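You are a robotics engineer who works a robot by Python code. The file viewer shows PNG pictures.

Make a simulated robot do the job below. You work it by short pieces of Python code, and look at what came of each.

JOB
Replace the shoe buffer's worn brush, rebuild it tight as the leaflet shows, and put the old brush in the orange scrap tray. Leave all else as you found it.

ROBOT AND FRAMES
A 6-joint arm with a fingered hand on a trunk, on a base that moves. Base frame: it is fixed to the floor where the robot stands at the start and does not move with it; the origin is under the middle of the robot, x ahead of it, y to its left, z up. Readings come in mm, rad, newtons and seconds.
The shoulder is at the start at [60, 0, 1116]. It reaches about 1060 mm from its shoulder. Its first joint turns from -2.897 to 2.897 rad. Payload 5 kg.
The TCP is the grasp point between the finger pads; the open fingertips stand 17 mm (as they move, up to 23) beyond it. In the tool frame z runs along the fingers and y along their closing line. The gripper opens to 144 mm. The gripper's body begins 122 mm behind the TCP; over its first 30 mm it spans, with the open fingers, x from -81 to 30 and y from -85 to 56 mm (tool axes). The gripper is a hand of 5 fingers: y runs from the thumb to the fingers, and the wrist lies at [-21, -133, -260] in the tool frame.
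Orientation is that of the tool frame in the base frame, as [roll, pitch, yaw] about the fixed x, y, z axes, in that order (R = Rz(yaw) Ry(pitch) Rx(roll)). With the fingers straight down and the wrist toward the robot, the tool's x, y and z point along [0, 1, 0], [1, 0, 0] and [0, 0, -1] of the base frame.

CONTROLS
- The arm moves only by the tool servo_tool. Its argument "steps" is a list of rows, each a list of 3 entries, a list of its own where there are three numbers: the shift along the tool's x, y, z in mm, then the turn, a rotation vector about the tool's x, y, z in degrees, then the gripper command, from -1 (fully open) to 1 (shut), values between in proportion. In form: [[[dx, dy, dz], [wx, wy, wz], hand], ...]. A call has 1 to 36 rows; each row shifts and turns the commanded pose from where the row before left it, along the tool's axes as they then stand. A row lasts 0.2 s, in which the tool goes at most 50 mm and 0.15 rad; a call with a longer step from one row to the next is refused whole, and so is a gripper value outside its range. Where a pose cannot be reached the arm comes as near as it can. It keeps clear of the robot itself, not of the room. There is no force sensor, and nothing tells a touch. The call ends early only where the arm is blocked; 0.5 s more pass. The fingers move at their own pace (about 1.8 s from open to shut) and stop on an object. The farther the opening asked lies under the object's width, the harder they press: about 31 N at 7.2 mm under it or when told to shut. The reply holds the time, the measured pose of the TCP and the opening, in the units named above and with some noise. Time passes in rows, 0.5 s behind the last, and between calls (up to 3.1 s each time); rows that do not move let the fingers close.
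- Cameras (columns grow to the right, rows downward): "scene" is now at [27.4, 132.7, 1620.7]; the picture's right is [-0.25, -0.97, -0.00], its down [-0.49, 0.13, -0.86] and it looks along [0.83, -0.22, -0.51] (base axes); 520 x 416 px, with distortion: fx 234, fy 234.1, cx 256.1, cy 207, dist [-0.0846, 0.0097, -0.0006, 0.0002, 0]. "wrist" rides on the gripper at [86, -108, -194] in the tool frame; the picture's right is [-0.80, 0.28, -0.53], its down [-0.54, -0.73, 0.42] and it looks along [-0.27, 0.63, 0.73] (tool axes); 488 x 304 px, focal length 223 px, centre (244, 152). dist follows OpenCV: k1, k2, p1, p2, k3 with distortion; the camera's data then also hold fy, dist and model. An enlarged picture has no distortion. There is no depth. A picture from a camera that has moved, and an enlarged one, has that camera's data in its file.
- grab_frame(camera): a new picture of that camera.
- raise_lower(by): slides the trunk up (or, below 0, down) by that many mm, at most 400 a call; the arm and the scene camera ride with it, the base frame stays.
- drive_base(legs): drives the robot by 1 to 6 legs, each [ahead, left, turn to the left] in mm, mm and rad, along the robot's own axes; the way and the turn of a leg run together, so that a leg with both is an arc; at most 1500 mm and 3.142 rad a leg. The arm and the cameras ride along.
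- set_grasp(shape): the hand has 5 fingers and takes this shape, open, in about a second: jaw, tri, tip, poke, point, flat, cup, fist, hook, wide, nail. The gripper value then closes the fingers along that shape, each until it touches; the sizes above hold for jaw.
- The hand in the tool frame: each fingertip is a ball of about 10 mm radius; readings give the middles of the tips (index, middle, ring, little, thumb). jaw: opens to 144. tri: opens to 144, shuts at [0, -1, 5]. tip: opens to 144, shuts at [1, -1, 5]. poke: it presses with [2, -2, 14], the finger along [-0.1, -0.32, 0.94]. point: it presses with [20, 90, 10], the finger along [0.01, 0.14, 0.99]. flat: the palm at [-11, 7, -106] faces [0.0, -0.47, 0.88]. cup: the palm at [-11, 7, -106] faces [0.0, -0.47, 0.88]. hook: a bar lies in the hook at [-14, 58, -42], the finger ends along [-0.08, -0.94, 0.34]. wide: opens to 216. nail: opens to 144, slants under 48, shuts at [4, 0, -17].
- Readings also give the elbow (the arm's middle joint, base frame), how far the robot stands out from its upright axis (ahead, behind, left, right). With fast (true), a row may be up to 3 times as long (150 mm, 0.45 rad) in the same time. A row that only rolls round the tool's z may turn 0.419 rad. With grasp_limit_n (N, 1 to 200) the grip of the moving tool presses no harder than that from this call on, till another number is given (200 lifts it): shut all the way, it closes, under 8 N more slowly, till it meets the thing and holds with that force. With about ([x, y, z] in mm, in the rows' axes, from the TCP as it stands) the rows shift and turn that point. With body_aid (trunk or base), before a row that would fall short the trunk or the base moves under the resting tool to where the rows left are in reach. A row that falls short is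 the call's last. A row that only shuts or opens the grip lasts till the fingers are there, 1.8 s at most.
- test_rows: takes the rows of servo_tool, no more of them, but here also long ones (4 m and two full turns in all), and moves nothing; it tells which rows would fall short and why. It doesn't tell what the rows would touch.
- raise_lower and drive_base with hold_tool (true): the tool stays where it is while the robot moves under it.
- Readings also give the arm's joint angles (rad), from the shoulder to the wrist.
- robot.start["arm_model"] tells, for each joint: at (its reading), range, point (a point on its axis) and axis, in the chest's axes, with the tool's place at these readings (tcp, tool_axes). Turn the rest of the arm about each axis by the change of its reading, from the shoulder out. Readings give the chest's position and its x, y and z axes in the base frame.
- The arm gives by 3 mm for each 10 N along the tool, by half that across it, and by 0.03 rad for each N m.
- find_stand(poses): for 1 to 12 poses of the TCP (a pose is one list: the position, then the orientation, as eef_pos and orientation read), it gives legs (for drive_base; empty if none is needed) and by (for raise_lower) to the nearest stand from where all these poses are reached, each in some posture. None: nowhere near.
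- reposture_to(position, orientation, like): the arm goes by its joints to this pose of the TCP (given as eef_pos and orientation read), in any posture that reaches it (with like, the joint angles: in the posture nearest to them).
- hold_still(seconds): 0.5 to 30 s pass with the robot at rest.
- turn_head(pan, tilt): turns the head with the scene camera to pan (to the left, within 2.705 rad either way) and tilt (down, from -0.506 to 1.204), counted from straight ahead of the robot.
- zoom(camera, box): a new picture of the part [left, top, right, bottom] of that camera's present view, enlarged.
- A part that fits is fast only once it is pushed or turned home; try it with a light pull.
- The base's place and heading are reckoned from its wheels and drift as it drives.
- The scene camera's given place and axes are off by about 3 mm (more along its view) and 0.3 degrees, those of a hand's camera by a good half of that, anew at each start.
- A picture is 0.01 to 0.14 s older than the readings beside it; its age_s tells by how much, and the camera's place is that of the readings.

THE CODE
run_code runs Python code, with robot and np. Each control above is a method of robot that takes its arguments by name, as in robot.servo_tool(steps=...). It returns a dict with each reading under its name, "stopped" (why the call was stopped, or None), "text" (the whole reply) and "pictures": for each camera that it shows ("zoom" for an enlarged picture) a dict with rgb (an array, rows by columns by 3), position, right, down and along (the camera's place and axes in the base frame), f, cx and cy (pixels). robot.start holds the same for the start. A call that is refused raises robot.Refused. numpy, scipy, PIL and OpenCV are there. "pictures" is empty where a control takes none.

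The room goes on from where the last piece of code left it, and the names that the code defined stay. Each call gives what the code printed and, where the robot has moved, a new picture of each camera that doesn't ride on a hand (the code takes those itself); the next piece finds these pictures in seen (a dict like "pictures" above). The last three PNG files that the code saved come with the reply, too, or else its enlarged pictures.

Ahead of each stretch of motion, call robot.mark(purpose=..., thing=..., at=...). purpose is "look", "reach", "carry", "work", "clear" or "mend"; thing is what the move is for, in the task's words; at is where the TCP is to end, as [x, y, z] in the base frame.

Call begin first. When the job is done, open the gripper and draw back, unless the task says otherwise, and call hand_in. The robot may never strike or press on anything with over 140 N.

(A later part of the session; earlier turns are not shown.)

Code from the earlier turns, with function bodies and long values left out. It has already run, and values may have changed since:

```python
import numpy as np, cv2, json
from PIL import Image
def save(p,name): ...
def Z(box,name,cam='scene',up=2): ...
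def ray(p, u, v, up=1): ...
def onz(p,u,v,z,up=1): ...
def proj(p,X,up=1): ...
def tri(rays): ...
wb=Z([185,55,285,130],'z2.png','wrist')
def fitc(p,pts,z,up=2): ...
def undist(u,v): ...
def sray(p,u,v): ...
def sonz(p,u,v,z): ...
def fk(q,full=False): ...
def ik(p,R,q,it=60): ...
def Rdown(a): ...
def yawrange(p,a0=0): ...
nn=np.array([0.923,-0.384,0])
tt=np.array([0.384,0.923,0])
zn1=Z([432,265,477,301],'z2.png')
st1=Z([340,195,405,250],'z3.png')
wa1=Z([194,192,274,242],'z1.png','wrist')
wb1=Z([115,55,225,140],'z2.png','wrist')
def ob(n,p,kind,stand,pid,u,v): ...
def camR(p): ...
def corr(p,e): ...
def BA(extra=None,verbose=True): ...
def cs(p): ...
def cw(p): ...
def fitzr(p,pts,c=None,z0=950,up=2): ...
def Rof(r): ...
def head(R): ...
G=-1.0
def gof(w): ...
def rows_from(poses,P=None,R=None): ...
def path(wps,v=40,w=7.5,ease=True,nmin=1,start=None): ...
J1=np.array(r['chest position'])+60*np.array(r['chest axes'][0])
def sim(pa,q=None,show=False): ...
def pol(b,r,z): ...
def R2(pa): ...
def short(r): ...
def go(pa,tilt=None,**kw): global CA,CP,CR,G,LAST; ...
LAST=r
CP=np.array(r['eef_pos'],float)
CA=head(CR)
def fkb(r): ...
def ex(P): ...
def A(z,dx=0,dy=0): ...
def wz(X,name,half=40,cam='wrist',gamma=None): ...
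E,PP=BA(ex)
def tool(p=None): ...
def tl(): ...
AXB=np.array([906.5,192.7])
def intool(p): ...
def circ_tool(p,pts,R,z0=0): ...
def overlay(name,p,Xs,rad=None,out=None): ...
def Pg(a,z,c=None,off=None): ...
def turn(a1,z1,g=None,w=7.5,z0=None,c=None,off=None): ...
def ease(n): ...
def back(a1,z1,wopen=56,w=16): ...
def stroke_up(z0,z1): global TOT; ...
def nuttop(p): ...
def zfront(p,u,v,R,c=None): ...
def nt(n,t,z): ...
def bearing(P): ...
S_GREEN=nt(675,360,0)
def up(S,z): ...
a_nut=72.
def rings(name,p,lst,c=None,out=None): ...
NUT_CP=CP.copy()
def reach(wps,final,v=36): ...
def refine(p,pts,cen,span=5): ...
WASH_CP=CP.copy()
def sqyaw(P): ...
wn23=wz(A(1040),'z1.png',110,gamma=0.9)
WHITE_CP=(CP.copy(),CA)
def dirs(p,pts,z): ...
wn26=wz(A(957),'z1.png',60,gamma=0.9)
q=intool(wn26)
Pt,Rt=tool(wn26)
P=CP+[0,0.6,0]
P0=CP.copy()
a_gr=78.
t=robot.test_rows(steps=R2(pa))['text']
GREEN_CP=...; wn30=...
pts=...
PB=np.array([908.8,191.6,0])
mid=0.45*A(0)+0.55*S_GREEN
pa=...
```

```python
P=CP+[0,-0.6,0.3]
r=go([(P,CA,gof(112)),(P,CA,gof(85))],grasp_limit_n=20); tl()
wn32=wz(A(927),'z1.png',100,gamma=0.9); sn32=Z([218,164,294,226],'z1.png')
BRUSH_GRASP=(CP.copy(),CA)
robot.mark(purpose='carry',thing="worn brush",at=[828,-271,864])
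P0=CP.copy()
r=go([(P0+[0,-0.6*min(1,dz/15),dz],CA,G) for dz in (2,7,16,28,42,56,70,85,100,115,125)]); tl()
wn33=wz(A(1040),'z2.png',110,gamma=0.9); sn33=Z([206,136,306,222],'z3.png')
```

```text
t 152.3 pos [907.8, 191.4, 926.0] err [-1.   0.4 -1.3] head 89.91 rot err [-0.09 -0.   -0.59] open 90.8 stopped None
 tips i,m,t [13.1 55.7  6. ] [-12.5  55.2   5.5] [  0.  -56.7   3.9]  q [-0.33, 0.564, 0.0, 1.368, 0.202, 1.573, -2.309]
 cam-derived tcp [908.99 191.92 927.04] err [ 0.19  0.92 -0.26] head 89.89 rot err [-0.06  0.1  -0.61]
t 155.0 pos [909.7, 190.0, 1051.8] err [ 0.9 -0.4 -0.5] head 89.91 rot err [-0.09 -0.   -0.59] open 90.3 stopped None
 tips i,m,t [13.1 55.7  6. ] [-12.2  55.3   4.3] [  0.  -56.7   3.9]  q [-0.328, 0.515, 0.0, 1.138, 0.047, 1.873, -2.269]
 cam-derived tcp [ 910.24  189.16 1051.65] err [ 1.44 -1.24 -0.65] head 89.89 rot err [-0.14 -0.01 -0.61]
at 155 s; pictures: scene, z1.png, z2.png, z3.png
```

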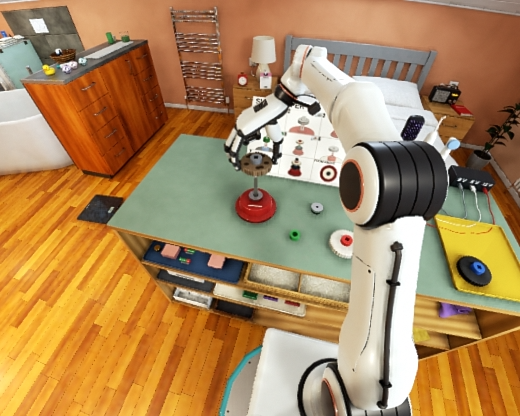

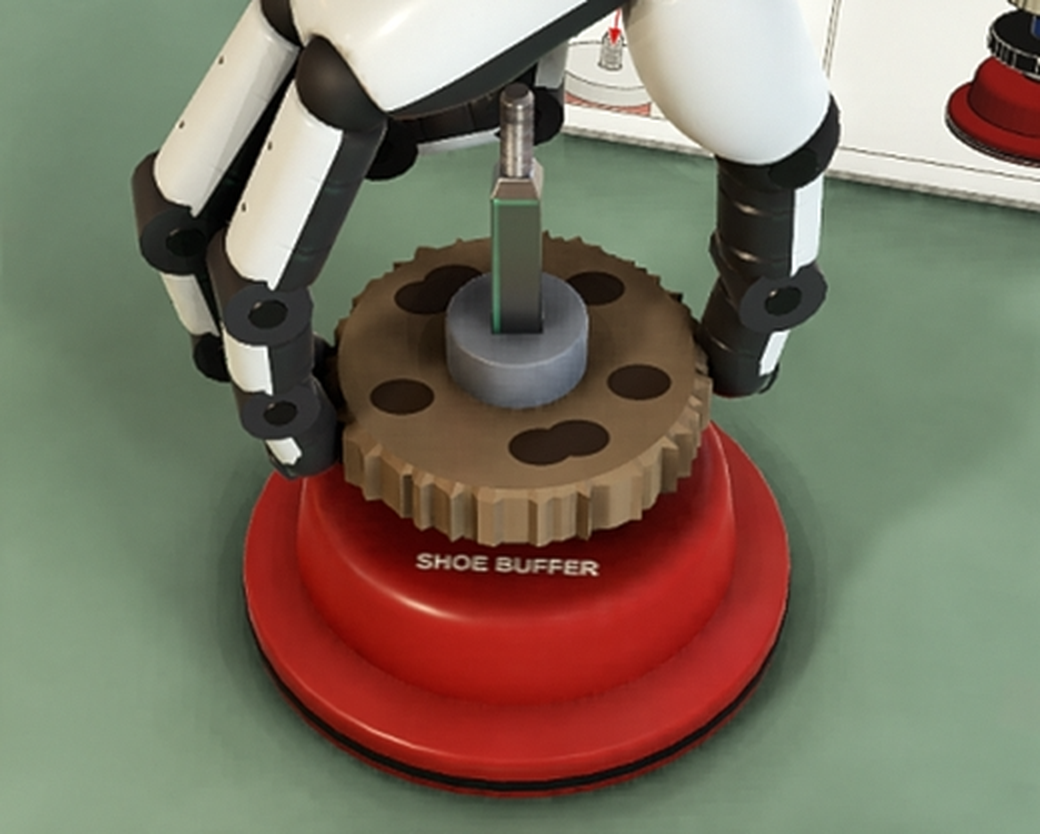

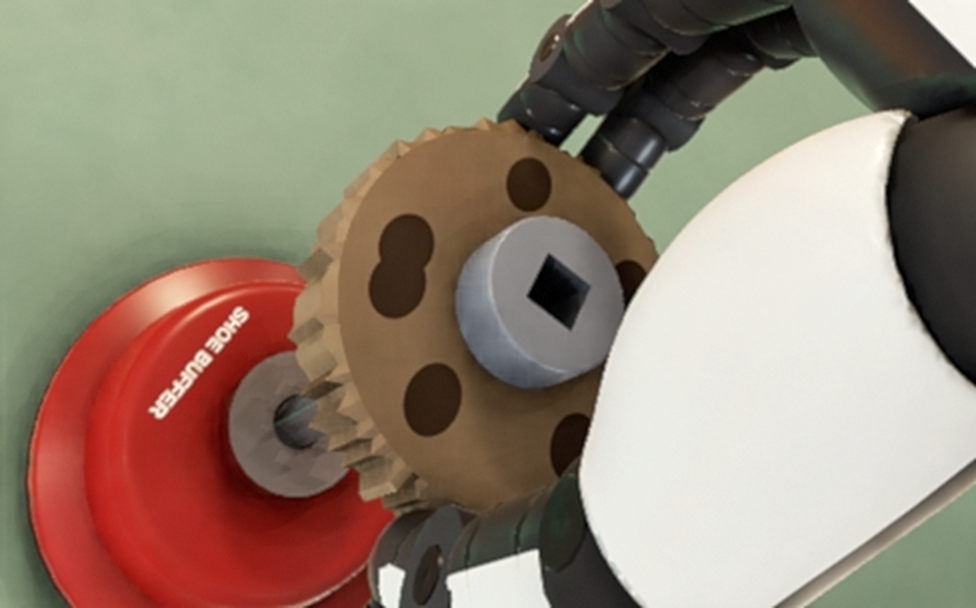

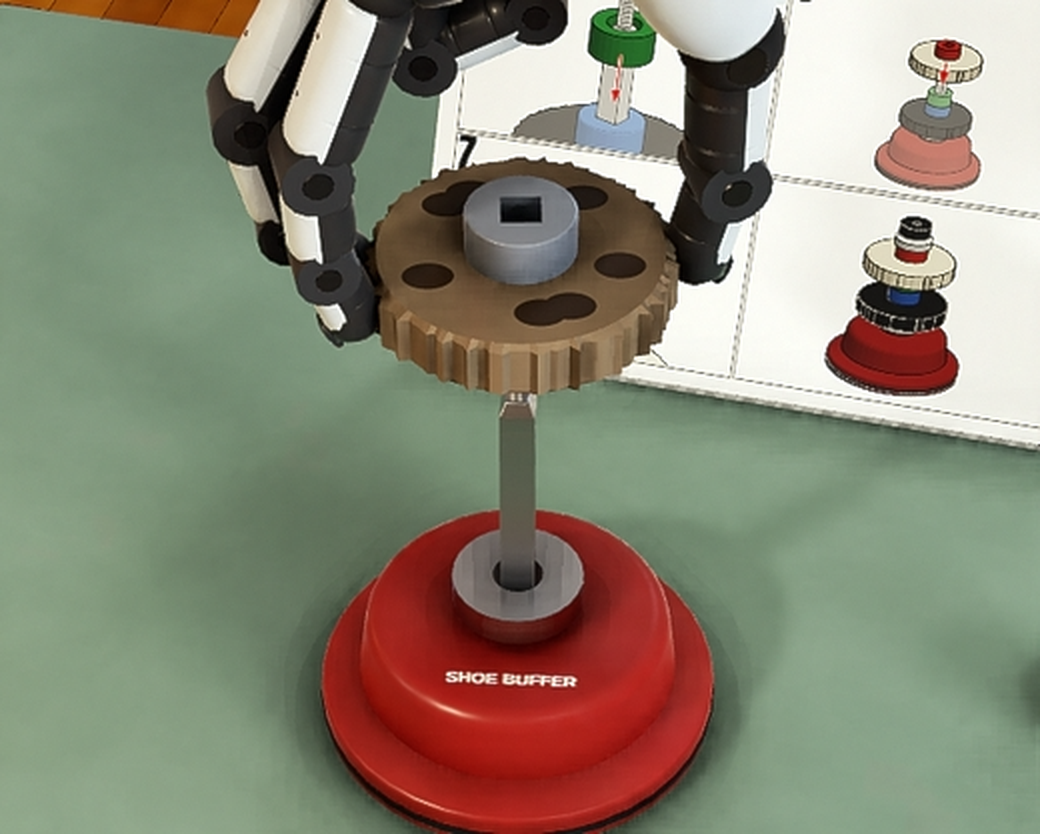

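```python
c_s=[(248,100),(822,243),(826,672),(192,500)]; c_w=[(462,34),(780,301),(570,520),(186,210)]
T=[]
for a,b in zip(c_s,c_w):
    X,e_=tri([ray(cs(st1),*a,2),ray(cw(wb1),*b,2)]); print(X,e_); T.append(X)
T=np.array(T); print(sqyaw(T),T[:,2].mean())
# the charger nearest to the tray, and the new brush
print('purple',tri([ray(cw(wb),850,388,2),ray(cw(wb1),920,196,2)]),tri([ray(cw(wb),762,285,2),ray(cw(wb1),802,106,2)]))
H=np.array([PP['h%d'%i] for i in range(4)]); print(sqyaw(H),H[:,2].mean())
for p_,pts in [(cs(zn1),[(542,316),(626,332),(652,402),(567,385)]),(cw(wa1),[(521,229),(574,260),(555,321),(500,288)])]:
    print(sqyaw([onz(p_,u,v,878.3,2) for u,v in pts]))
print('old brush hole in tool',sqyaw([onz(intool(wn33),u,v,-14.5,2) for u,v in [(549,254),(591,287),(571,330),(527,295)]]))
# yellow tray rim near the new brush
for uv in [(10,470),(200,0),(190,608)]: print(onz(cw(wa1),*uv,850,2))
NB=H.mean(0); print(bearing(NB),np.linalg.norm(NB[:2]-J1[:2]))
```

```text
[ 929.68 -240.48  875.67] [1.247123009519139, 1.2471230095191026]
[ 855.6  -373.91  876.45] [0.964402859491219, 0.964402859490923]
[ 725.18 -299.83  876.6 ] [0.5818730872316343, 0.5818730872315435]
[ 800.94 -167.81  874.55] [0.7992390415879652, 0.7992390415877192]
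(np.float64(-29.48227150199641), array([152.62, 149.99, 152.21, 147.84]), array([ 827.85, -270.51])) 875.8190927184888
purple (array([ 959.69, -445.39,  863.26]), [1.041906741157251, 1.0419067411570055]) (array([ 998.65, -390.78,  851.4 ]), [1.1216863055357487, 1.1216863055358508])
(np.float64(-22.176152829126597), array([12.76, 12.75, 12.79, 12.7 ]), array([ 530.22, -450.4 ])) 878.5977165145537
(np.float64(-22.106328706633146), array([13.21, 12.86, 13.16, 12.73]), array([ 530.85, -450.47]))
(np.float64(-22.92741359936434), array([12.73, 12.82, 13.06, 12.59]), array([ 529.8 , -450.65]))
old brush hole in tool (np.float64(7.801682766729426), array([12.88, 12.52, 13.05, 12.3 ]), array([-0.54,  1.24]))
[ 494.3  -358.08  850.  ]
[ 584.53 -391.88  850.  ]
[ 472.4  -393.16  850.  ]
-68.16608098318277 590.5073333712279
at 155 s; pictures: none, as the robot has not moved
```

```python
TR=np.array([827.9,-270.5,0]); a_tr=15.5
PT_=TR-Rdown(a_tr)@np.array([0,4.5,0])+[1.5,-1,0]
pa=reach([(np.array([868,30,1035]),62,G),(np.array([835,-190,975]),27,G),(up(PT_,925),a_tr,G)],[910,903],v=38)
for p_,a_,g_ in pa: print(p_,round(a_),round(p_@nn),round(p_@tt))
t=robot.test_rows(steps=R2(pa))['text']; print(t); print(sim(pa))
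if t.startswith('every'):
    r=go(pa); tl()
    wn34=wz(up(TR,885),'z1.png',160,gamma=0.9); sn34=wz(up(TR,885),'z2.png',45,'scene')
```

```text
[ 903.86  173.63 1051.48] 87 768 507
[ 894.31  140.14 1048.97] 81 772 473
[ 883.24   98.35 1044.49] 74 777 430
[ 873.45   56.65 1038.93] 67 784 388
[ 865.2   15.  1032.6] 59 793 346
[ 857.95  -27.1  1024.56] 53 802 304
[ 851.42  -69.33 1014.58] 46 812 263
[ 845.46 -111.18 1002.8 ] 39 823 222
[ 839.96 -152.12  989.35] 33 834 182
[ 834.79 -191.63  974.33] 27 844 144
[ 830.06 -229.33  954.58] 21 854 107
[ 826.66 -258.41  935.19] 17 862 79
[ 825.06 -272.7   925.  ] 16 866 65
[ 825.06 -272.7   910.  ] 16 866 65
[ 825.06 -272.7   903.  ] 16 866 65
every row is in reach
fingertips at the last pose, as now bent (base frame): [[872.0, -245.0, 896.0], [878.0, -269.0, 897.0], [825.0, -307.0, 995.0], [827.0, -325.0, 1002.0], [766.0, -287.0, 898.0]]
(array([ 0.43,  0.48,  0.  ,  1.57,  0.45,  1.07, -1.8 ]), np.float64(0.09911589069504467))
t 159.2 pos [821.9, -271.7, 902.1] err [-3.16  1.   -0.9 ] head 15.08 rot err [-0.09  0.13 -0.42] open 90.2 stopped None
 tips i,m,t [13.1 55.7  6. ] [-12.2  55.3   4.3] [  0.  -56.7   3.9]  q [0.433, 0.463, 0.0, 1.585, 0.454, 1.063, -1.792]
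 cam-derived tcp [ 821.99 -273.5   903.03] err [-3.07 -0.8   0.03] head 15.08 rot err [-0.33  0.08 -0.42]
at 159 s; pictures: scene, z1.png, z2.png
```

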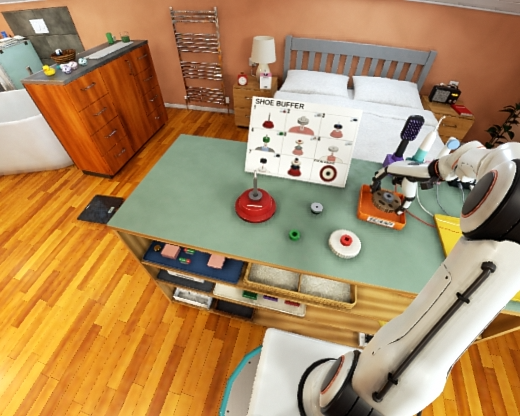

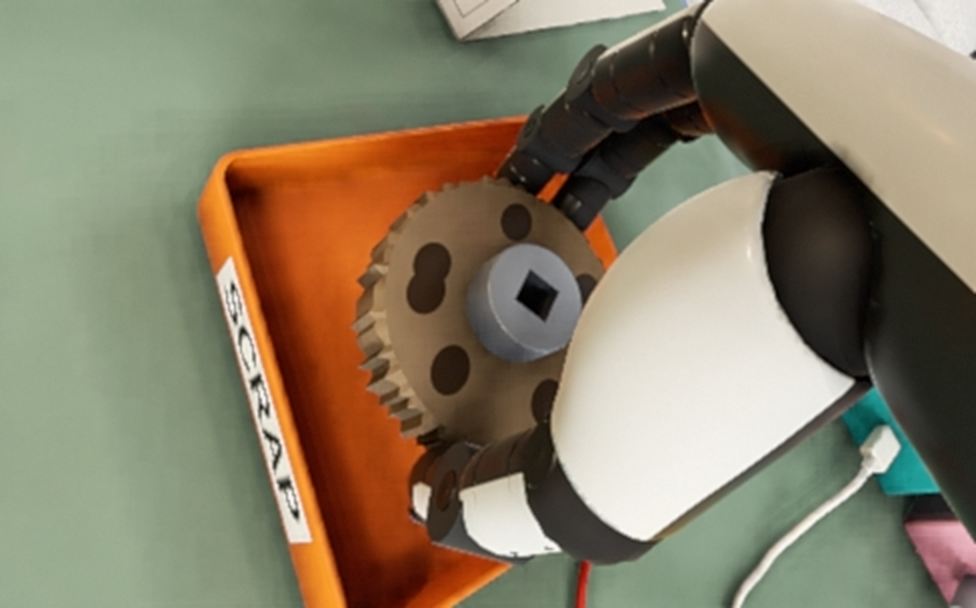

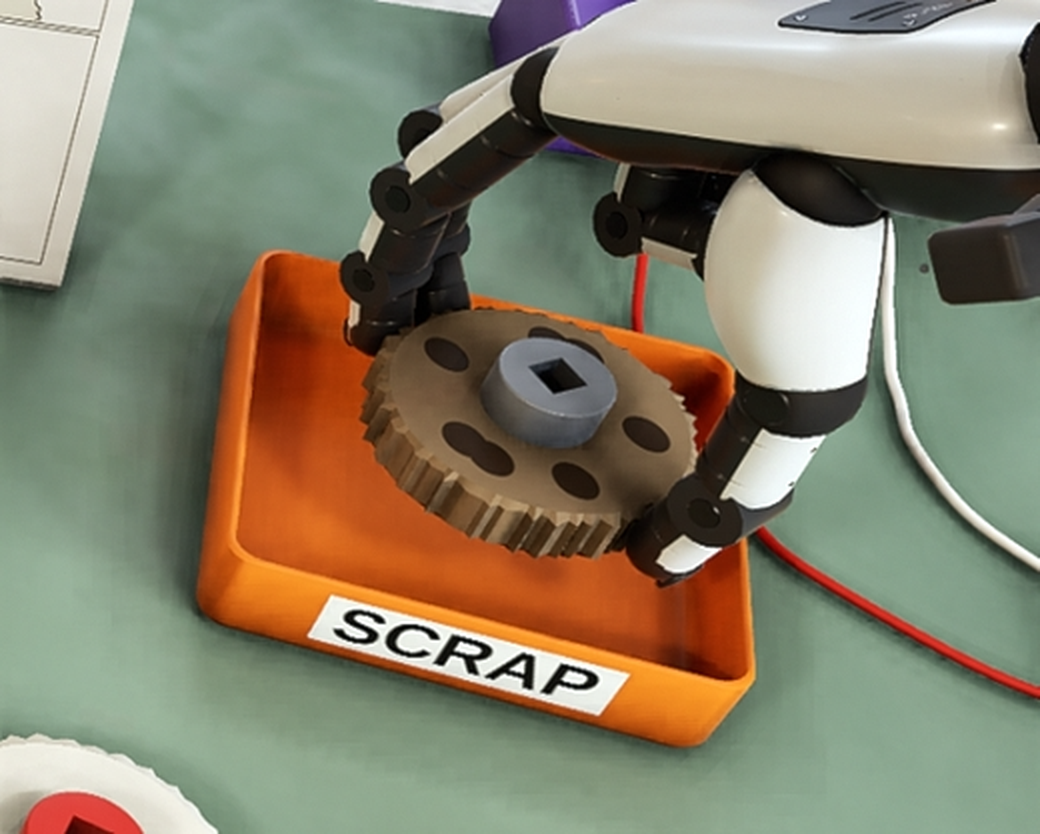

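```python
q=intool(wn34); zr=902.5-876
for n_,uv in dict(corner=(226,165),near1=(260,315),near2=(340,590),left1=(350,145),left2=(510,124),far1=(590,245),right1=(470,587)).items(): print(n_,onz(q,*uv,zr,2))
print('label',tri([ray(cs(sn34),329,595,2),ray(cw(wn34),231,257,2)]),tri([ray(cs(sn34),630,672,2),ray(cw(wn34),312,541,2)]))
print('rim',[onz(cs(sn34),*uv,876,2) for uv in [(272,256),(733,365),(745,678),(238,552)]])
```

```text
corner [104.6    5.64  26.5 ]
near1 [ 69.42 -32.91  26.5 ]
near2 [ 10.58 -90.44  26.5 ]
left1 [73.72 39.17 26.5 ]
left2 [18.86 95.31 26.5 ]
far1 [-37.5   62.87  26.5 ]
right1 [-28.89 -76.42  26.5 ]
label (array([ 783.6 , -194.36,  865.84]), [0.6042892224834056, 0.6042892224832774]) (array([ 738.61, -273.57,  867.77]), [0.9320818162909442, 0.9320818162910159])
rim [array([ 929.93, -240.29,  876.  ]), array([ 854.22, -374.98,  876.  ]), array([ 726.68, -300.26,  876.  ]), array([ 798.41, -165.73,  876.  ])]
at 159 s; pictures: none, as the robot has not moved
```

```python
P=CP+Rdown(a_tr)@np.array([3,-2,0])
r=go([(up(P,z),CA,G) for z in (895,882,871,865,863)]); tl()
wn35=wz(up(TR,865),'z1.png',110,gamma=0.9)
robot.mark(purpose='clear',thing="worn brush",at=[826,-270,930])
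r=go([(CP,CA,gof(98)),(CP,CA,gof(112))]); tl()
wn36=wz(up(TR,865),'z2.png',110,gamma=0.9); sn36=wz(up(TR,865),'z3.png',45,'scene')
```

```text
t 160.5 pos [818.0, -269.1, 861.2] err [-4.33  1.25 -1.8 ] head 15.08 rot err [-0.09  0.13 -0.42] open 90.2 stopped None
 tips i,m,t [13.1 55.7  6. ] [-12.2  55.3   4.3] [  0.  -56.7   3.9]  q [0.436, 0.499, 0.0, 1.637, 0.527, 0.988, -1.852]
 cam-derived tcp [ 819.54 -269.24  862.22] err [-2.79  1.11 -0.78] head 15.25 rot err [-0.15  0.06 -0.25]
t 162.2 pos [818.0, -269.2, 861.6] err [-4.33  1.15 -1.4 ] head 15.08 rot err [-0.09  0.13 -0.42] open 112.3 stopped None
 tips i,m,t [11.6 66.1  6.3] [-12.6  66.7   5.4] [  0.4 -67.6   3.1]  q [0.436, 0.499, 0.0, 1.637, 0.527, 0.988, -1.85]
 cam-derived tcp [ 819.59 -269.33  862.61] err [-2.74  1.02 -0.39] head 15.25 rot err [-0.21  0.04 -0.25]
at 162 s; pictures: scene, z1.png, z2.png, z3.png
```

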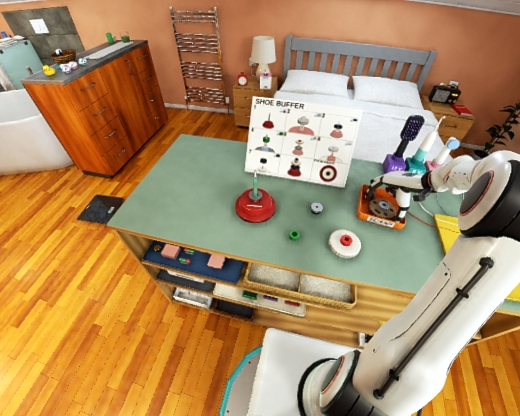

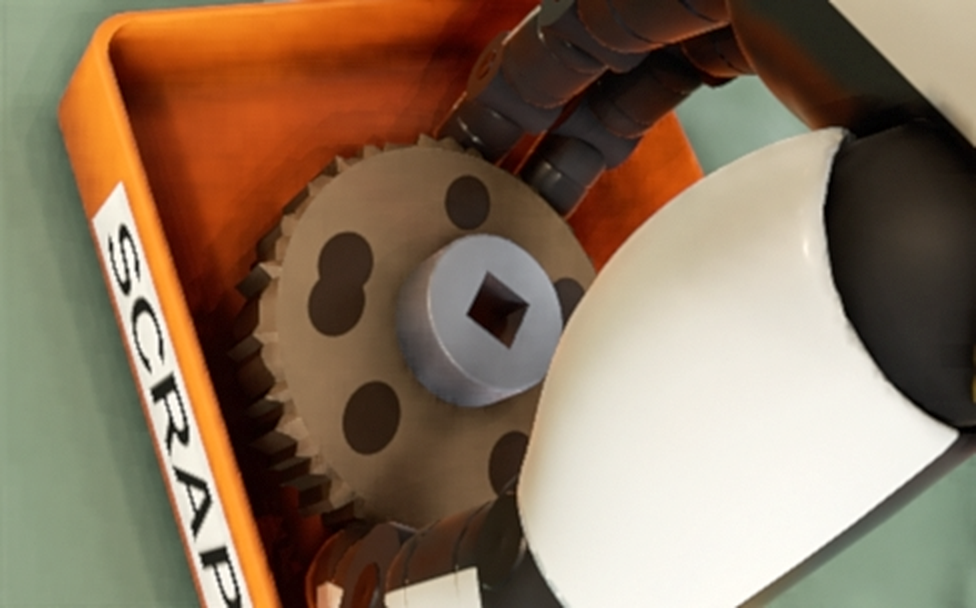

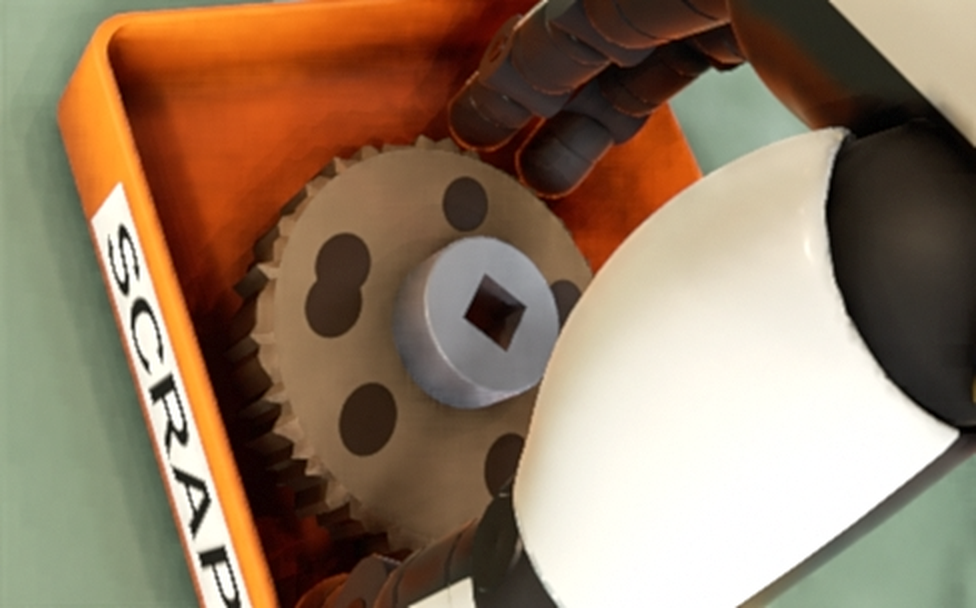

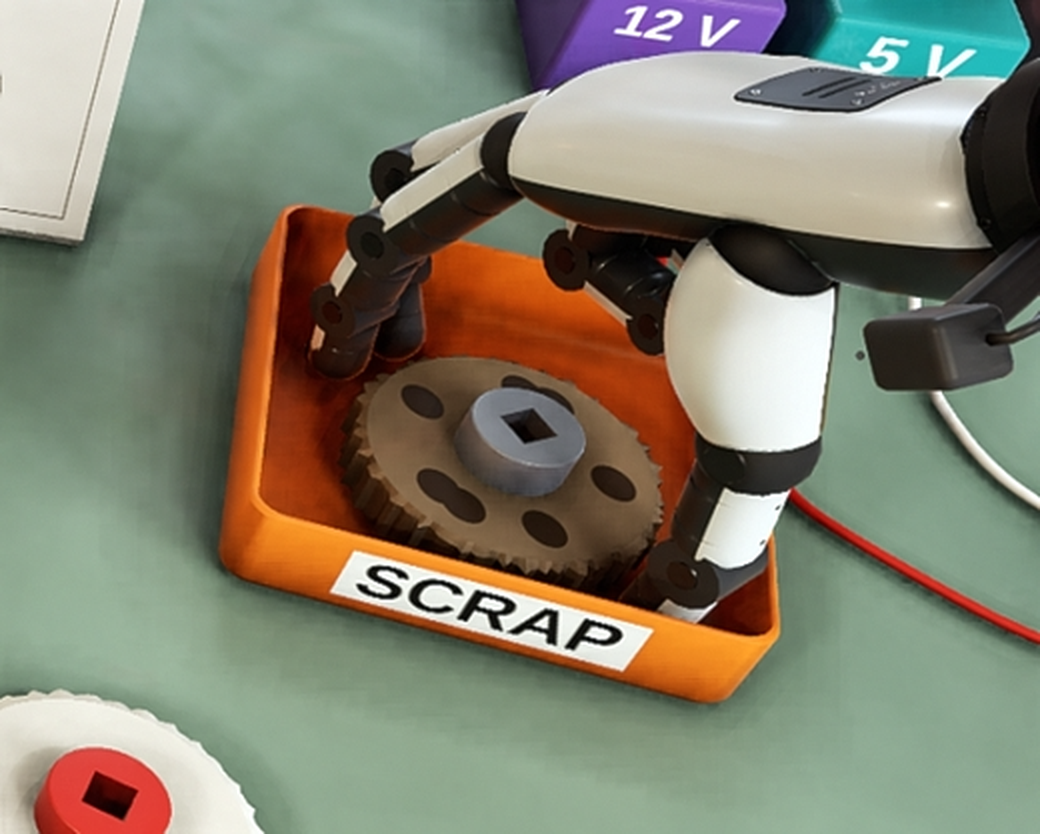

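```python
NB=np.array([530.2,-450.5,0]); a_nb=8.
robot.mark(purpose='reach',thing="new brush",at=[530,-450,864])
pa=reach([(up(CP,905),a_tr,gof(112)),(np.array([740,-340,945]),13,gof(112)),(np.array([600,-425,940]),10,gof(112)),(up(NB,915),a_nb,gof(112))],[903],v=38)
for p_,a_,g_ in pa: print(p_,round(a_),round(p_@nn),round(p_@tt))
t=robot.test_rows(steps=R2(pa))['text']; print(t); print(sim(pa))
if t.startswith('every'):
    r=go(pa); tl()
    wn37=wz(up(NB,865),'z1.png',110,gamma=0.8); sn37=wz(up(NB,865),'z2.png',40,'scene')
```

```text
[ 822.33 -270.35  879.47] 16 863 66
[ 822.33 -270.35  905.02] 15 863 66
[ 809.81 -281.64  923.33] 15 856 51
[ 780.82 -307.04  937.42] 14 839 16
[ 748.15 -333.89  944.6 ] 13 819 -21
[ 720.04 -354.21  944.88] 13 801 -50
[ 690.81 -374.03  944.34] 12 781 -80
[ 660.48 -393.07  943.33] 11 761 -109
[ 629.63 -410.52  941.86] 11 739 -137
[ 598.82 -425.52  939.91] 10 716 -163
[ 567.89 -438.07  931.93] 9 692 -186
[ 542.82 -446.67  920.88] 8 673 -204
[ 530.2 -450.5  915. ] 8 662 -212
[ 530.2 -450.5  903. ] 8 662 -212
every row is in reach
fingertips at the last pose, as now bent (base frame): [[589.0, -427.0, 896.0], [592.0, -451.0, 896.0], [520.0, -483.0, 981.0], [521.0, -500.0, 990.0], [459.0, -456.0, 898.0]]
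(array([ 1.02,  0.51,  0.  ,  1.51,  0.29,  1.43, -2.26]), np.float64(0.07263127708689066))
t 165.5 pos [524.8, -447.5, 901.5] err [-5.4  3.  -1.5] head 7.57 rot err [ 0.17  0.06 -0.43] open 112.1 stopped None
 tips i,m,t [11.6 66.1  6.3] [-12.   66.1   5. ] [  0.4 -67.6   3.1]  q [1.03, 0.503, 0.0, 1.527, 0.291, 1.424, -2.257]
 cam-derived tcp [ 524.56 -446.65  902.19] err [-5.64  3.85 -0.81] head 7.72 rot err [-0.    0.01 -0.28]
at 165 s; pictures: scene, z1.png, z2.png
```

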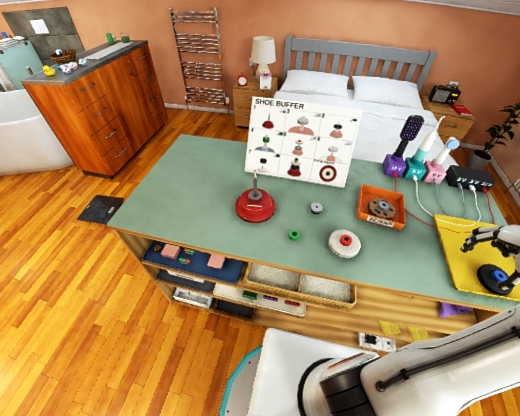

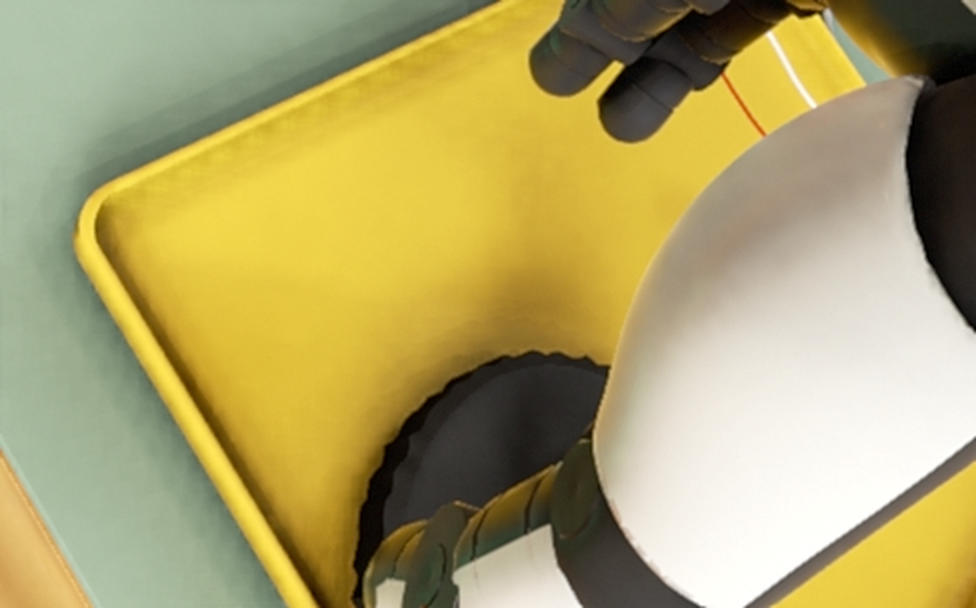

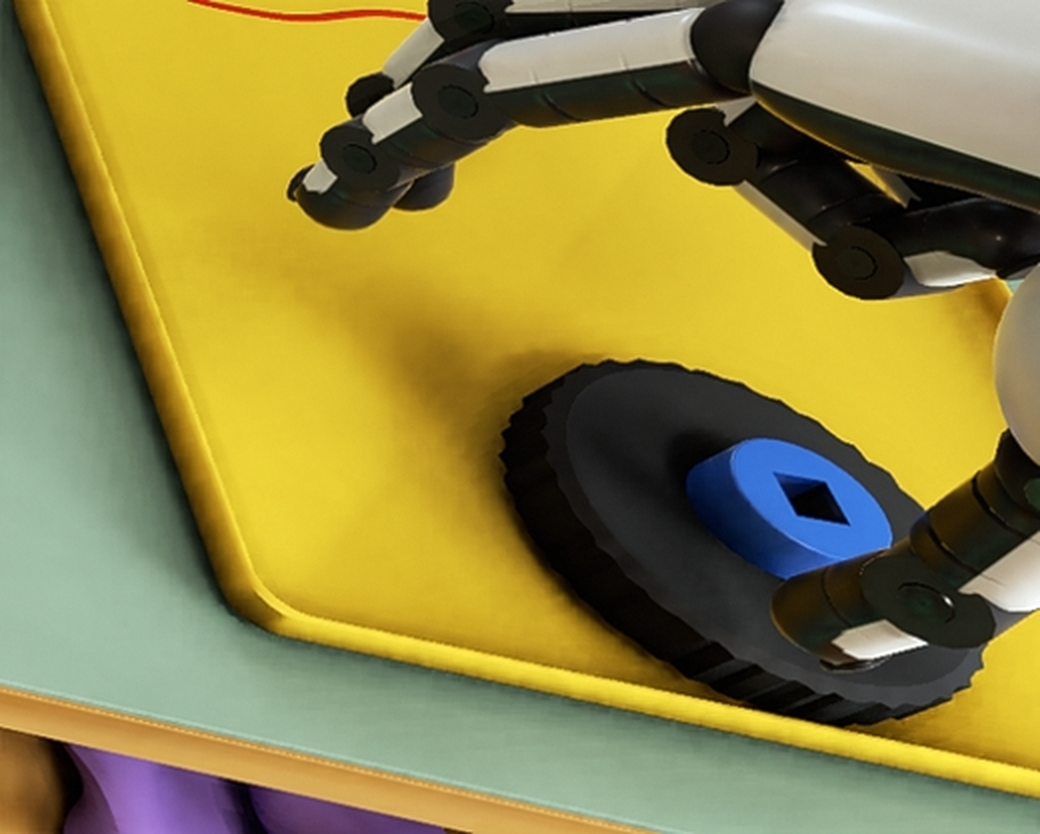

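```python
sn38=Z([470,258,520,298],'z1.png')
a=np.array(Image.open('z1.png')).astype(float); Image.fromarray((255*(a/255)**0.7).astype(np.uint8)).save('z1.png')
w38=robot.grab_frame(camera='wrist')['pictures']['wrist']; Image.fromarray(w38['rgb']).resize((976,608),Image.LANCZOS).save('z2.png')
sn39=Z([350,130,520,310],'z3.png')
p=cs(sn37)
print(sqyaw([onz(p,u,v,878.3,2) for u,v in [(773,473),(826,482),(851,524),(797,516)]]))
for uv in [(280,612),(700,705),(1030,770),(140,300),(30,20)]: X=onz(p,*uv,850,2); print(X,X@nn,X@tt)
for uv in [(100,225),(190,410),(305,600),(300,98),(480,12)]: X=onz(cw(wn37),*uv,850,2); print(X,X@nn,X@tt)
```

```text
(np.float64(-19.67255113095612), array([13.1 , 12.3 , 13.37, 12.72]), array([ 489.39, -502.25]))
[ 489.22 -359.67  850.  ] 589.669024893969 -144.11664609555842
[ 449.55 -454.36  850.  ] 589.4080028596213 -246.74440429536625
[ 421.6  -527.38  850.  ] 591.6490893703024 -324.87506412790344
[ 582.4 -389.8  850. ] 687.2359018647768 -136.14155387297166
[ 682.41 -427.63  850.  ] 794.0716527293712 -132.65873711579297
[ 492.78 -360.84  850.  ] 593.3974464116437 -143.8234287171535
[ 470.72 -403.96  850.  ] 589.5913319393758 -192.09565136300293
[ 451.78 -450.42  850.  ] 589.957240645357 -242.2508006492084
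[ 553.79 -377.61  850.  ] 656.1509830635695 -135.87902737260814
[ 622.   -404.63  850.  ] 729.4858867516372 -134.62071197037594
at 165 s; pictures: z1.png, z2.png, z3.png
```

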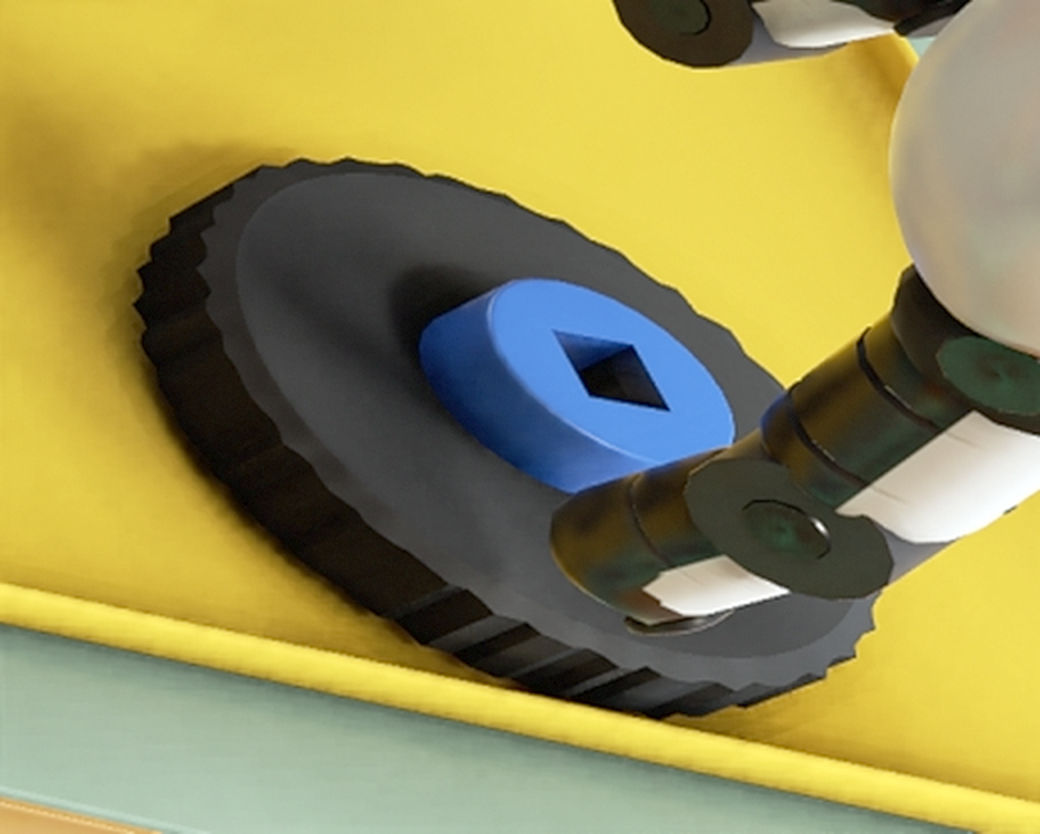

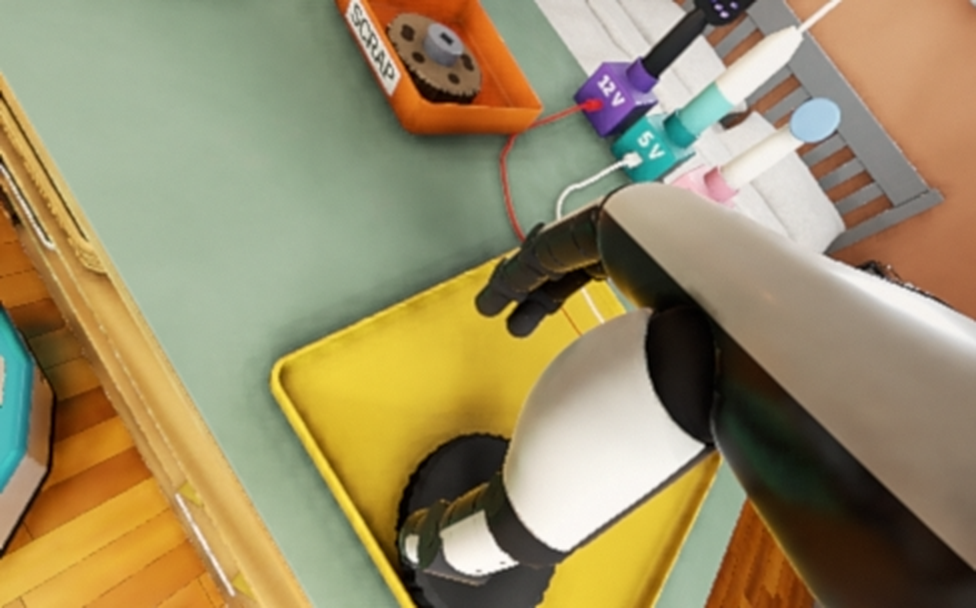

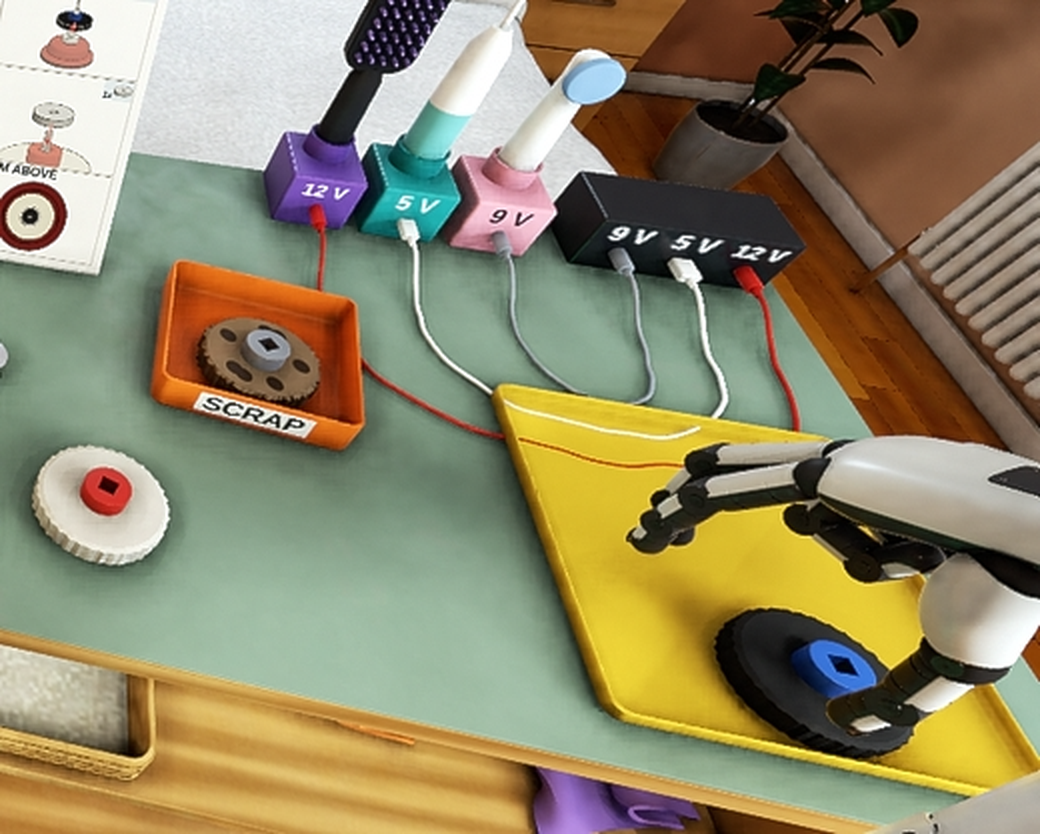

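```python
# my reckoned pose has been 0.44 degrees off in heading all along: resync it (no motion)
TH=np.radians(-0.44)
def conv(P): 
    P=np.array(P,float); d=P[:2]-np.array([908,191.]); return np.array([P[0]-TH*d[1],P[1]+TH*d[0]+0.3,P[2]])
CP=conv(CP); CA=CA-0.42; CR=Rdown(CA); short(LAST); tl()
WHITE_CP=(conv(WHITE_CP[0]),WHITE_CP[1]-0.42); GREEN_CP=(conv(GREEN_CP[0]),GREEN_CP[1]-0.42); WASH_CP=(conv(WASH_CP),a_nut-0.42); NUT_CP=(conv(NUT_CP),a_nut-0.42)
p=cs(sn38); hs=sqyaw([onz(p,u,v,878.3,2) for u,v in [(553,330),(633,345),(670,411),(589,397)]]); print(hs)
NB=np.array([*hs[2],0]); a_nb=-98.
pa=path([(up(0.5*CP+0.5*NB,930),-45,gof(120)),(up(NB,908),a_nb,gof(128))],w=7.5)
t=robot.test_rows(steps=R2(pa+[(up(NB,864),a_nb,gof(128))]))['text']; print(t); print(len(pa),sim(pa+[(up(NB,864),a_nb,0)],show=True))
```

```text
t 165.5 pos [524.8, -447.5, 901.5] err [-0.47 -0.2  -1.5 ] head 7.57 rot err [ 0.17  0.06 -0.01] open 112.1 stopped None
 tips i,m,t [11.6 66.1  6.3] [-12.   66.1   5. ] [  0.4 -67.6   3.1]  q [1.03, 0.503, 0.0, 1.527, 0.291, 1.424, -2.257]
 cam-derived tcp [ 524.56 -446.65  902.19] err [-0.71  0.65 -0.81] head 7.72 rot err [-0.    0.01  0.14]
(np.float64(-21.21233029843144), array([12.8 , 12.74, 12.91, 13.03]), array([ 489.5 , -502.43]))
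every row is in reach
fingertips at the last pose, as now bent (base frame): [[492.0, -569.0, 857.0], [468.0, -566.0, 858.0], [456.0, -488.0, 942.0], [440.0, -484.0, 951.0], [499.0, -436.0, 859.0]]
[ 524.2  -448.96  906.  ] 4.4 [ 1.03  0.48  0.    1.55  0.32  1.38 -2.21] True 0.362 0.05
[ 522.05 -452.27  911.51] -1.9 [ 1.04  0.45  0.    1.59  0.36  1.3  -2.1 ] True 0.366 0.1
[ 519.36 -456.41  917.47] -9.8 [ 1.04  0.4   0.    1.64  0.41  1.2  -1.97] True 0.368 0.13
[ 516.68 -460.54  922.34] -17.6 [ 1.04  0.36  0.    1.69  0.45  1.09 -1.83] True 0.362 0.14
[ 514.   -464.67  926.06] -25.5 [ 1.03  0.32  0.    1.74  0.48  0.98 -1.68] True 0.346 0.15
[ 511.32 -468.8   928.58] -33.4 [ 1.02  0.28  0.    1.78  0.49  0.87 -1.52] True 0.319 0.16
[ 508.65 -472.91  929.85] -41.3 [ 1.01  0.25  0.    1.82  0.47  0.76 -1.33] True 0.286 0.18
[ 505.98 -477.03  929.88] -49.1 [ 0.99  0.23  0.    1.85  0.42  0.66 -1.12] True 0.252 0.21
[ 503.32 -481.14  928.97] -57.0 [ 0.96  0.21  0.    1.87  0.33  0.57 -0.86] True 0.22 0.26
[ 500.65 -485.24  927.13] -64.9 [ 0.94  0.2   0.    1.89  0.16  0.5  -0.55] True 0.196 0.31
[ 497.99 -489.34  924.31] -72.8 [ 0.91  0.2   0.    1.9  -0.07  0.46 -0.19] True 0.183 0.36
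[ 495.33 -493.44  920.44] -80.7 [ 0.88  0.21  0.    1.9  -0.33  0.46  0.19] True 0.184 0.37
[ 492.68 -497.53  915.48] -88.5 [ 0.85  0.23  0.    1.89 -0.57  0.51  0.52] True 0.199 0.33
[ 490.56 -500.79  910.68] -94.8 [ 0.82  0.25  0.    1.88 -0.72  0.57  0.73] True 0.217 0.21
[ 489.5  -502.43  908.  ] -98.0 [ 0.81  0.26  0.    1.87 -0.78  0.6   0.82] True 0.228 0.09
[ 489.5  -502.43  864.  ] -98.0 [ 0.81  0.32  0.    1.91 -0.88  0.51  0.98] True 0.193 0.16
15 (array([ 0.81,  0.32,  0.  ,  1.91, -0.88,  0.51,  0.98]), np.float64(0.3737451386415952))
at 165 s; pictures: scene
```

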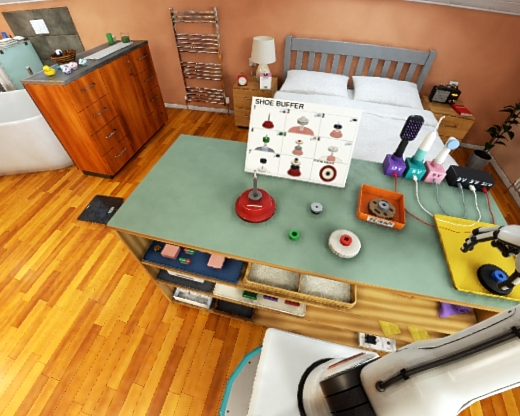

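```python
for uv in [(985,685),(1032,762)]: X=onz(cs(sn39),*uv,850,2); print('right rim',X,X@nn,X@tt)
robot.mark(purpose='reach',thing="new brush",at=[489.5,-502.4,864])
r=go(pa); tl()
wn40=wz(up(NB,870),'z1.png',90,gamma=0.7); sn40=Z([460,250,520,298],'z2.png')
```

```text
right rim [ 469.94 -622.68  850.  ] 672.8695599623211 -394.27869010033135
right rim [ 420.8  -601.35  850.  ] 619.3169538307877 -393.45519114039365
t 168.9 pos [489.8, -502.8, 906.1] err [ 0.3  -0.37 -1.9 ] head -98.31 rot err [ 0.08 -0.07 -0.31] open 125.6 stopped None
 tips i,m,t [11.8 73.5  6.6] [-12.   73.7   5.8] [ -0.1 -74.5   4.2]  q [0.81, 0.26, 0.0, 1.864, -0.784, 0.607, 0.827]
 cam-derived tcp [ 488.39 -502.97  907.89] err [-1.11 -0.54 -0.11] head -98.19 rot err [ 0.05  0.1  -0.19]
at 169 s; pictures: scene, z1.png, z2.png
```

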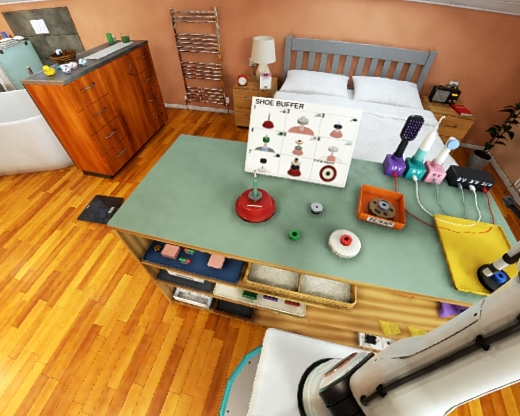

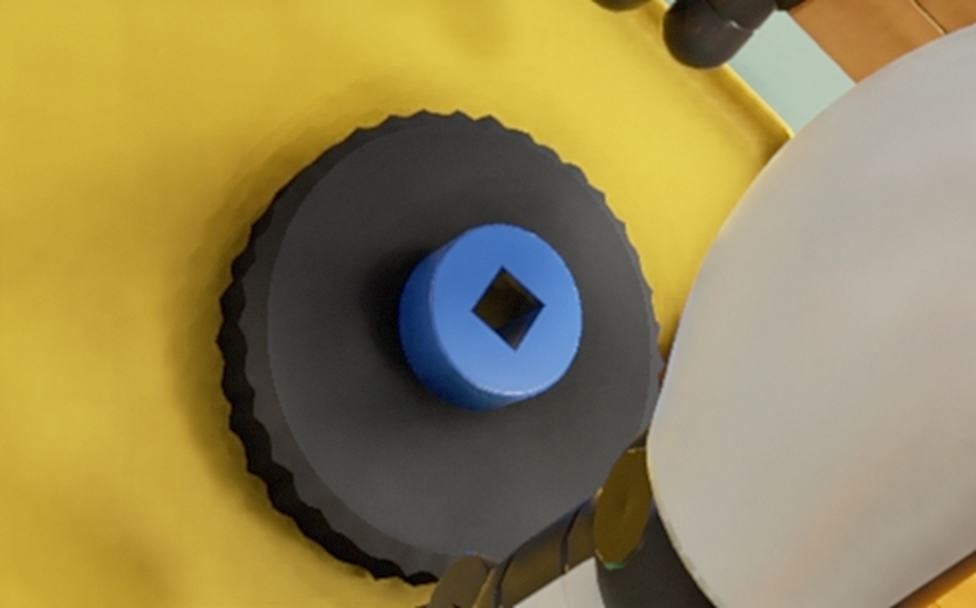

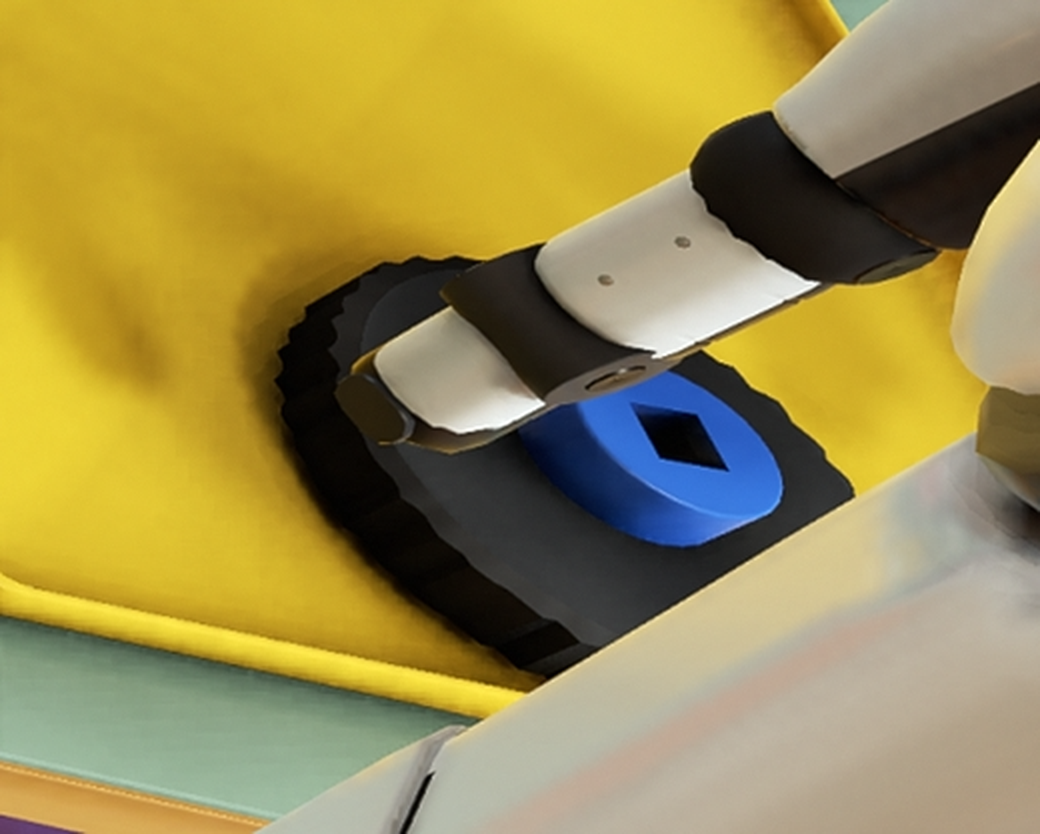

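```python
pts=refine(wn40,[(429,305),(437,262),(462,234),(497,224),(540,238),(570,272),(582,318),(573,362),(548,387),(515,395),(470,378),(442,346)],np.array([506,309]),3)
print('hub',circ_tool(wn40,pts,18))
pts=refine(wn40,[(267,320),(275,245),(305,185),(360,142),(420,126),(500,135),(575,175),(630,250),(650,330),(280,395),(320,470),(380,527),(440,552)],np.array([460,340]),3)
print('disc',circ_tool(wn40,pts,46.3))
X,e_=tri([ray(cs(sn40),679,437,2),ray(cw(wn40),508,308,2)]); print(X,e_)
for z in (28,31): print(sqyaw([onz(intool(wn40),u,v,z,2) for u,v in [(502,265),(545,305),(516,351),(471,311)]]))
pts=refine(wn33,[(496,283),(503,248),(520,225),(547,216),(580,226),(607,252),(622,290),(600,358),(570,372),(535,360),(508,326)],np.array([559,293]),3)
print('old hub',circ_tool(wn33,pts,18))
pts=refine(wn23,[(485,275),(492,240),(510,216),(538,207),(572,217),(598,245),(612,285),(590,348),(560,361),(525,348),(497,315)],np.array([549,283]),3)
print('white hub',circ_tool(wn23,pts,18))
```

```text
hub (array([-1.05, -2.13, 31.25]), np.float64(0.21752690219929605))
disc (array([ 0.33, -3.59, 42.23]), np.float64(0.9609664679963004))
[ 488.94 -499.31  880.26] [0.37184758255746186, 0.3718475825573951]
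(np.float64(12.520661293224105), array([12.69, 12.4 , 12.62, 12.63]), array([ 0.08, -3.68]))
(np.float64(12.520661293224114), array([12.86, 12.56, 12.79, 12.8 ]), array([-1.09, -2.26]))
old hub (array([ -0.94,   1.3 , -14.21]), np.float64(0.5090492156564856))
white hub (array([-2.96,  3.29, -9.85]), np.float64(0.6587473415784579))
at 169 s; pictures: none, as the robot has not moved
```

```python
P=CP+CR@np.array([0.2,-3.8,0])
r=go([(up(P,z),CA,G) for z in (900,886,872,866,864)]); tl()
wn41=wz(up(NB,870),'z1.png',100,gamma=0.7)
print(sqyaw([onz(intool(wn41),u,v,-14.5,2) for u,v in [(502,265),(545,305),(516,351),(471,311)]])[0])
r=go([(CP,CA,gof(112)),(CP,CA,gof(85))],grasp_limit_n=22); tl()
wn42=wz(up(NB,870),'z2.png',100,gamma=0.7)
```

```text
t 170.2 pos [489.8, -500.0, 862.1] err [-0.43 -1.31 -1.9 ] head -98.25 rot err [ 0.1   0.04 -0.25] open 125.6 stopped None
 tips i,m,t [11.8 73.5  6.6] [-12.   73.7   5.8] [ -0.1 -74.5   4.2]  q [0.808, 0.312, 0.0, 1.916, -0.888, 0.517, 0.993]
 cam-derived tcp [ 489.56 -498.34  863.36] err [-0.66  0.35 -0.64] head -98.16 rot err [ 0.16  0.24 -0.16]
13.031991492481247
t 171.9 pos [490.2, -499.9, 862.3] err [-0.03 -1.21 -1.7 ] head -98.25 rot err [ 0.1   0.04 -0.25] open 93.1 stopped None
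 tips i,m,t [11.4 56.9  6.2] [-13.   56.4   6.2] [ -0.4 -56.7   5. ]  q [0.806, 0.311, 0.0, 1.916, -0.888, 0.517, 0.995]
 cam-derived tcp [ 489.93 -498.27  863.59] err [-0.29  0.42 -0.41] head -98.18 rot err [ 0.14  0.24 -0.17]
at 172 s; pictures: scene, z1.png, z2.png
```

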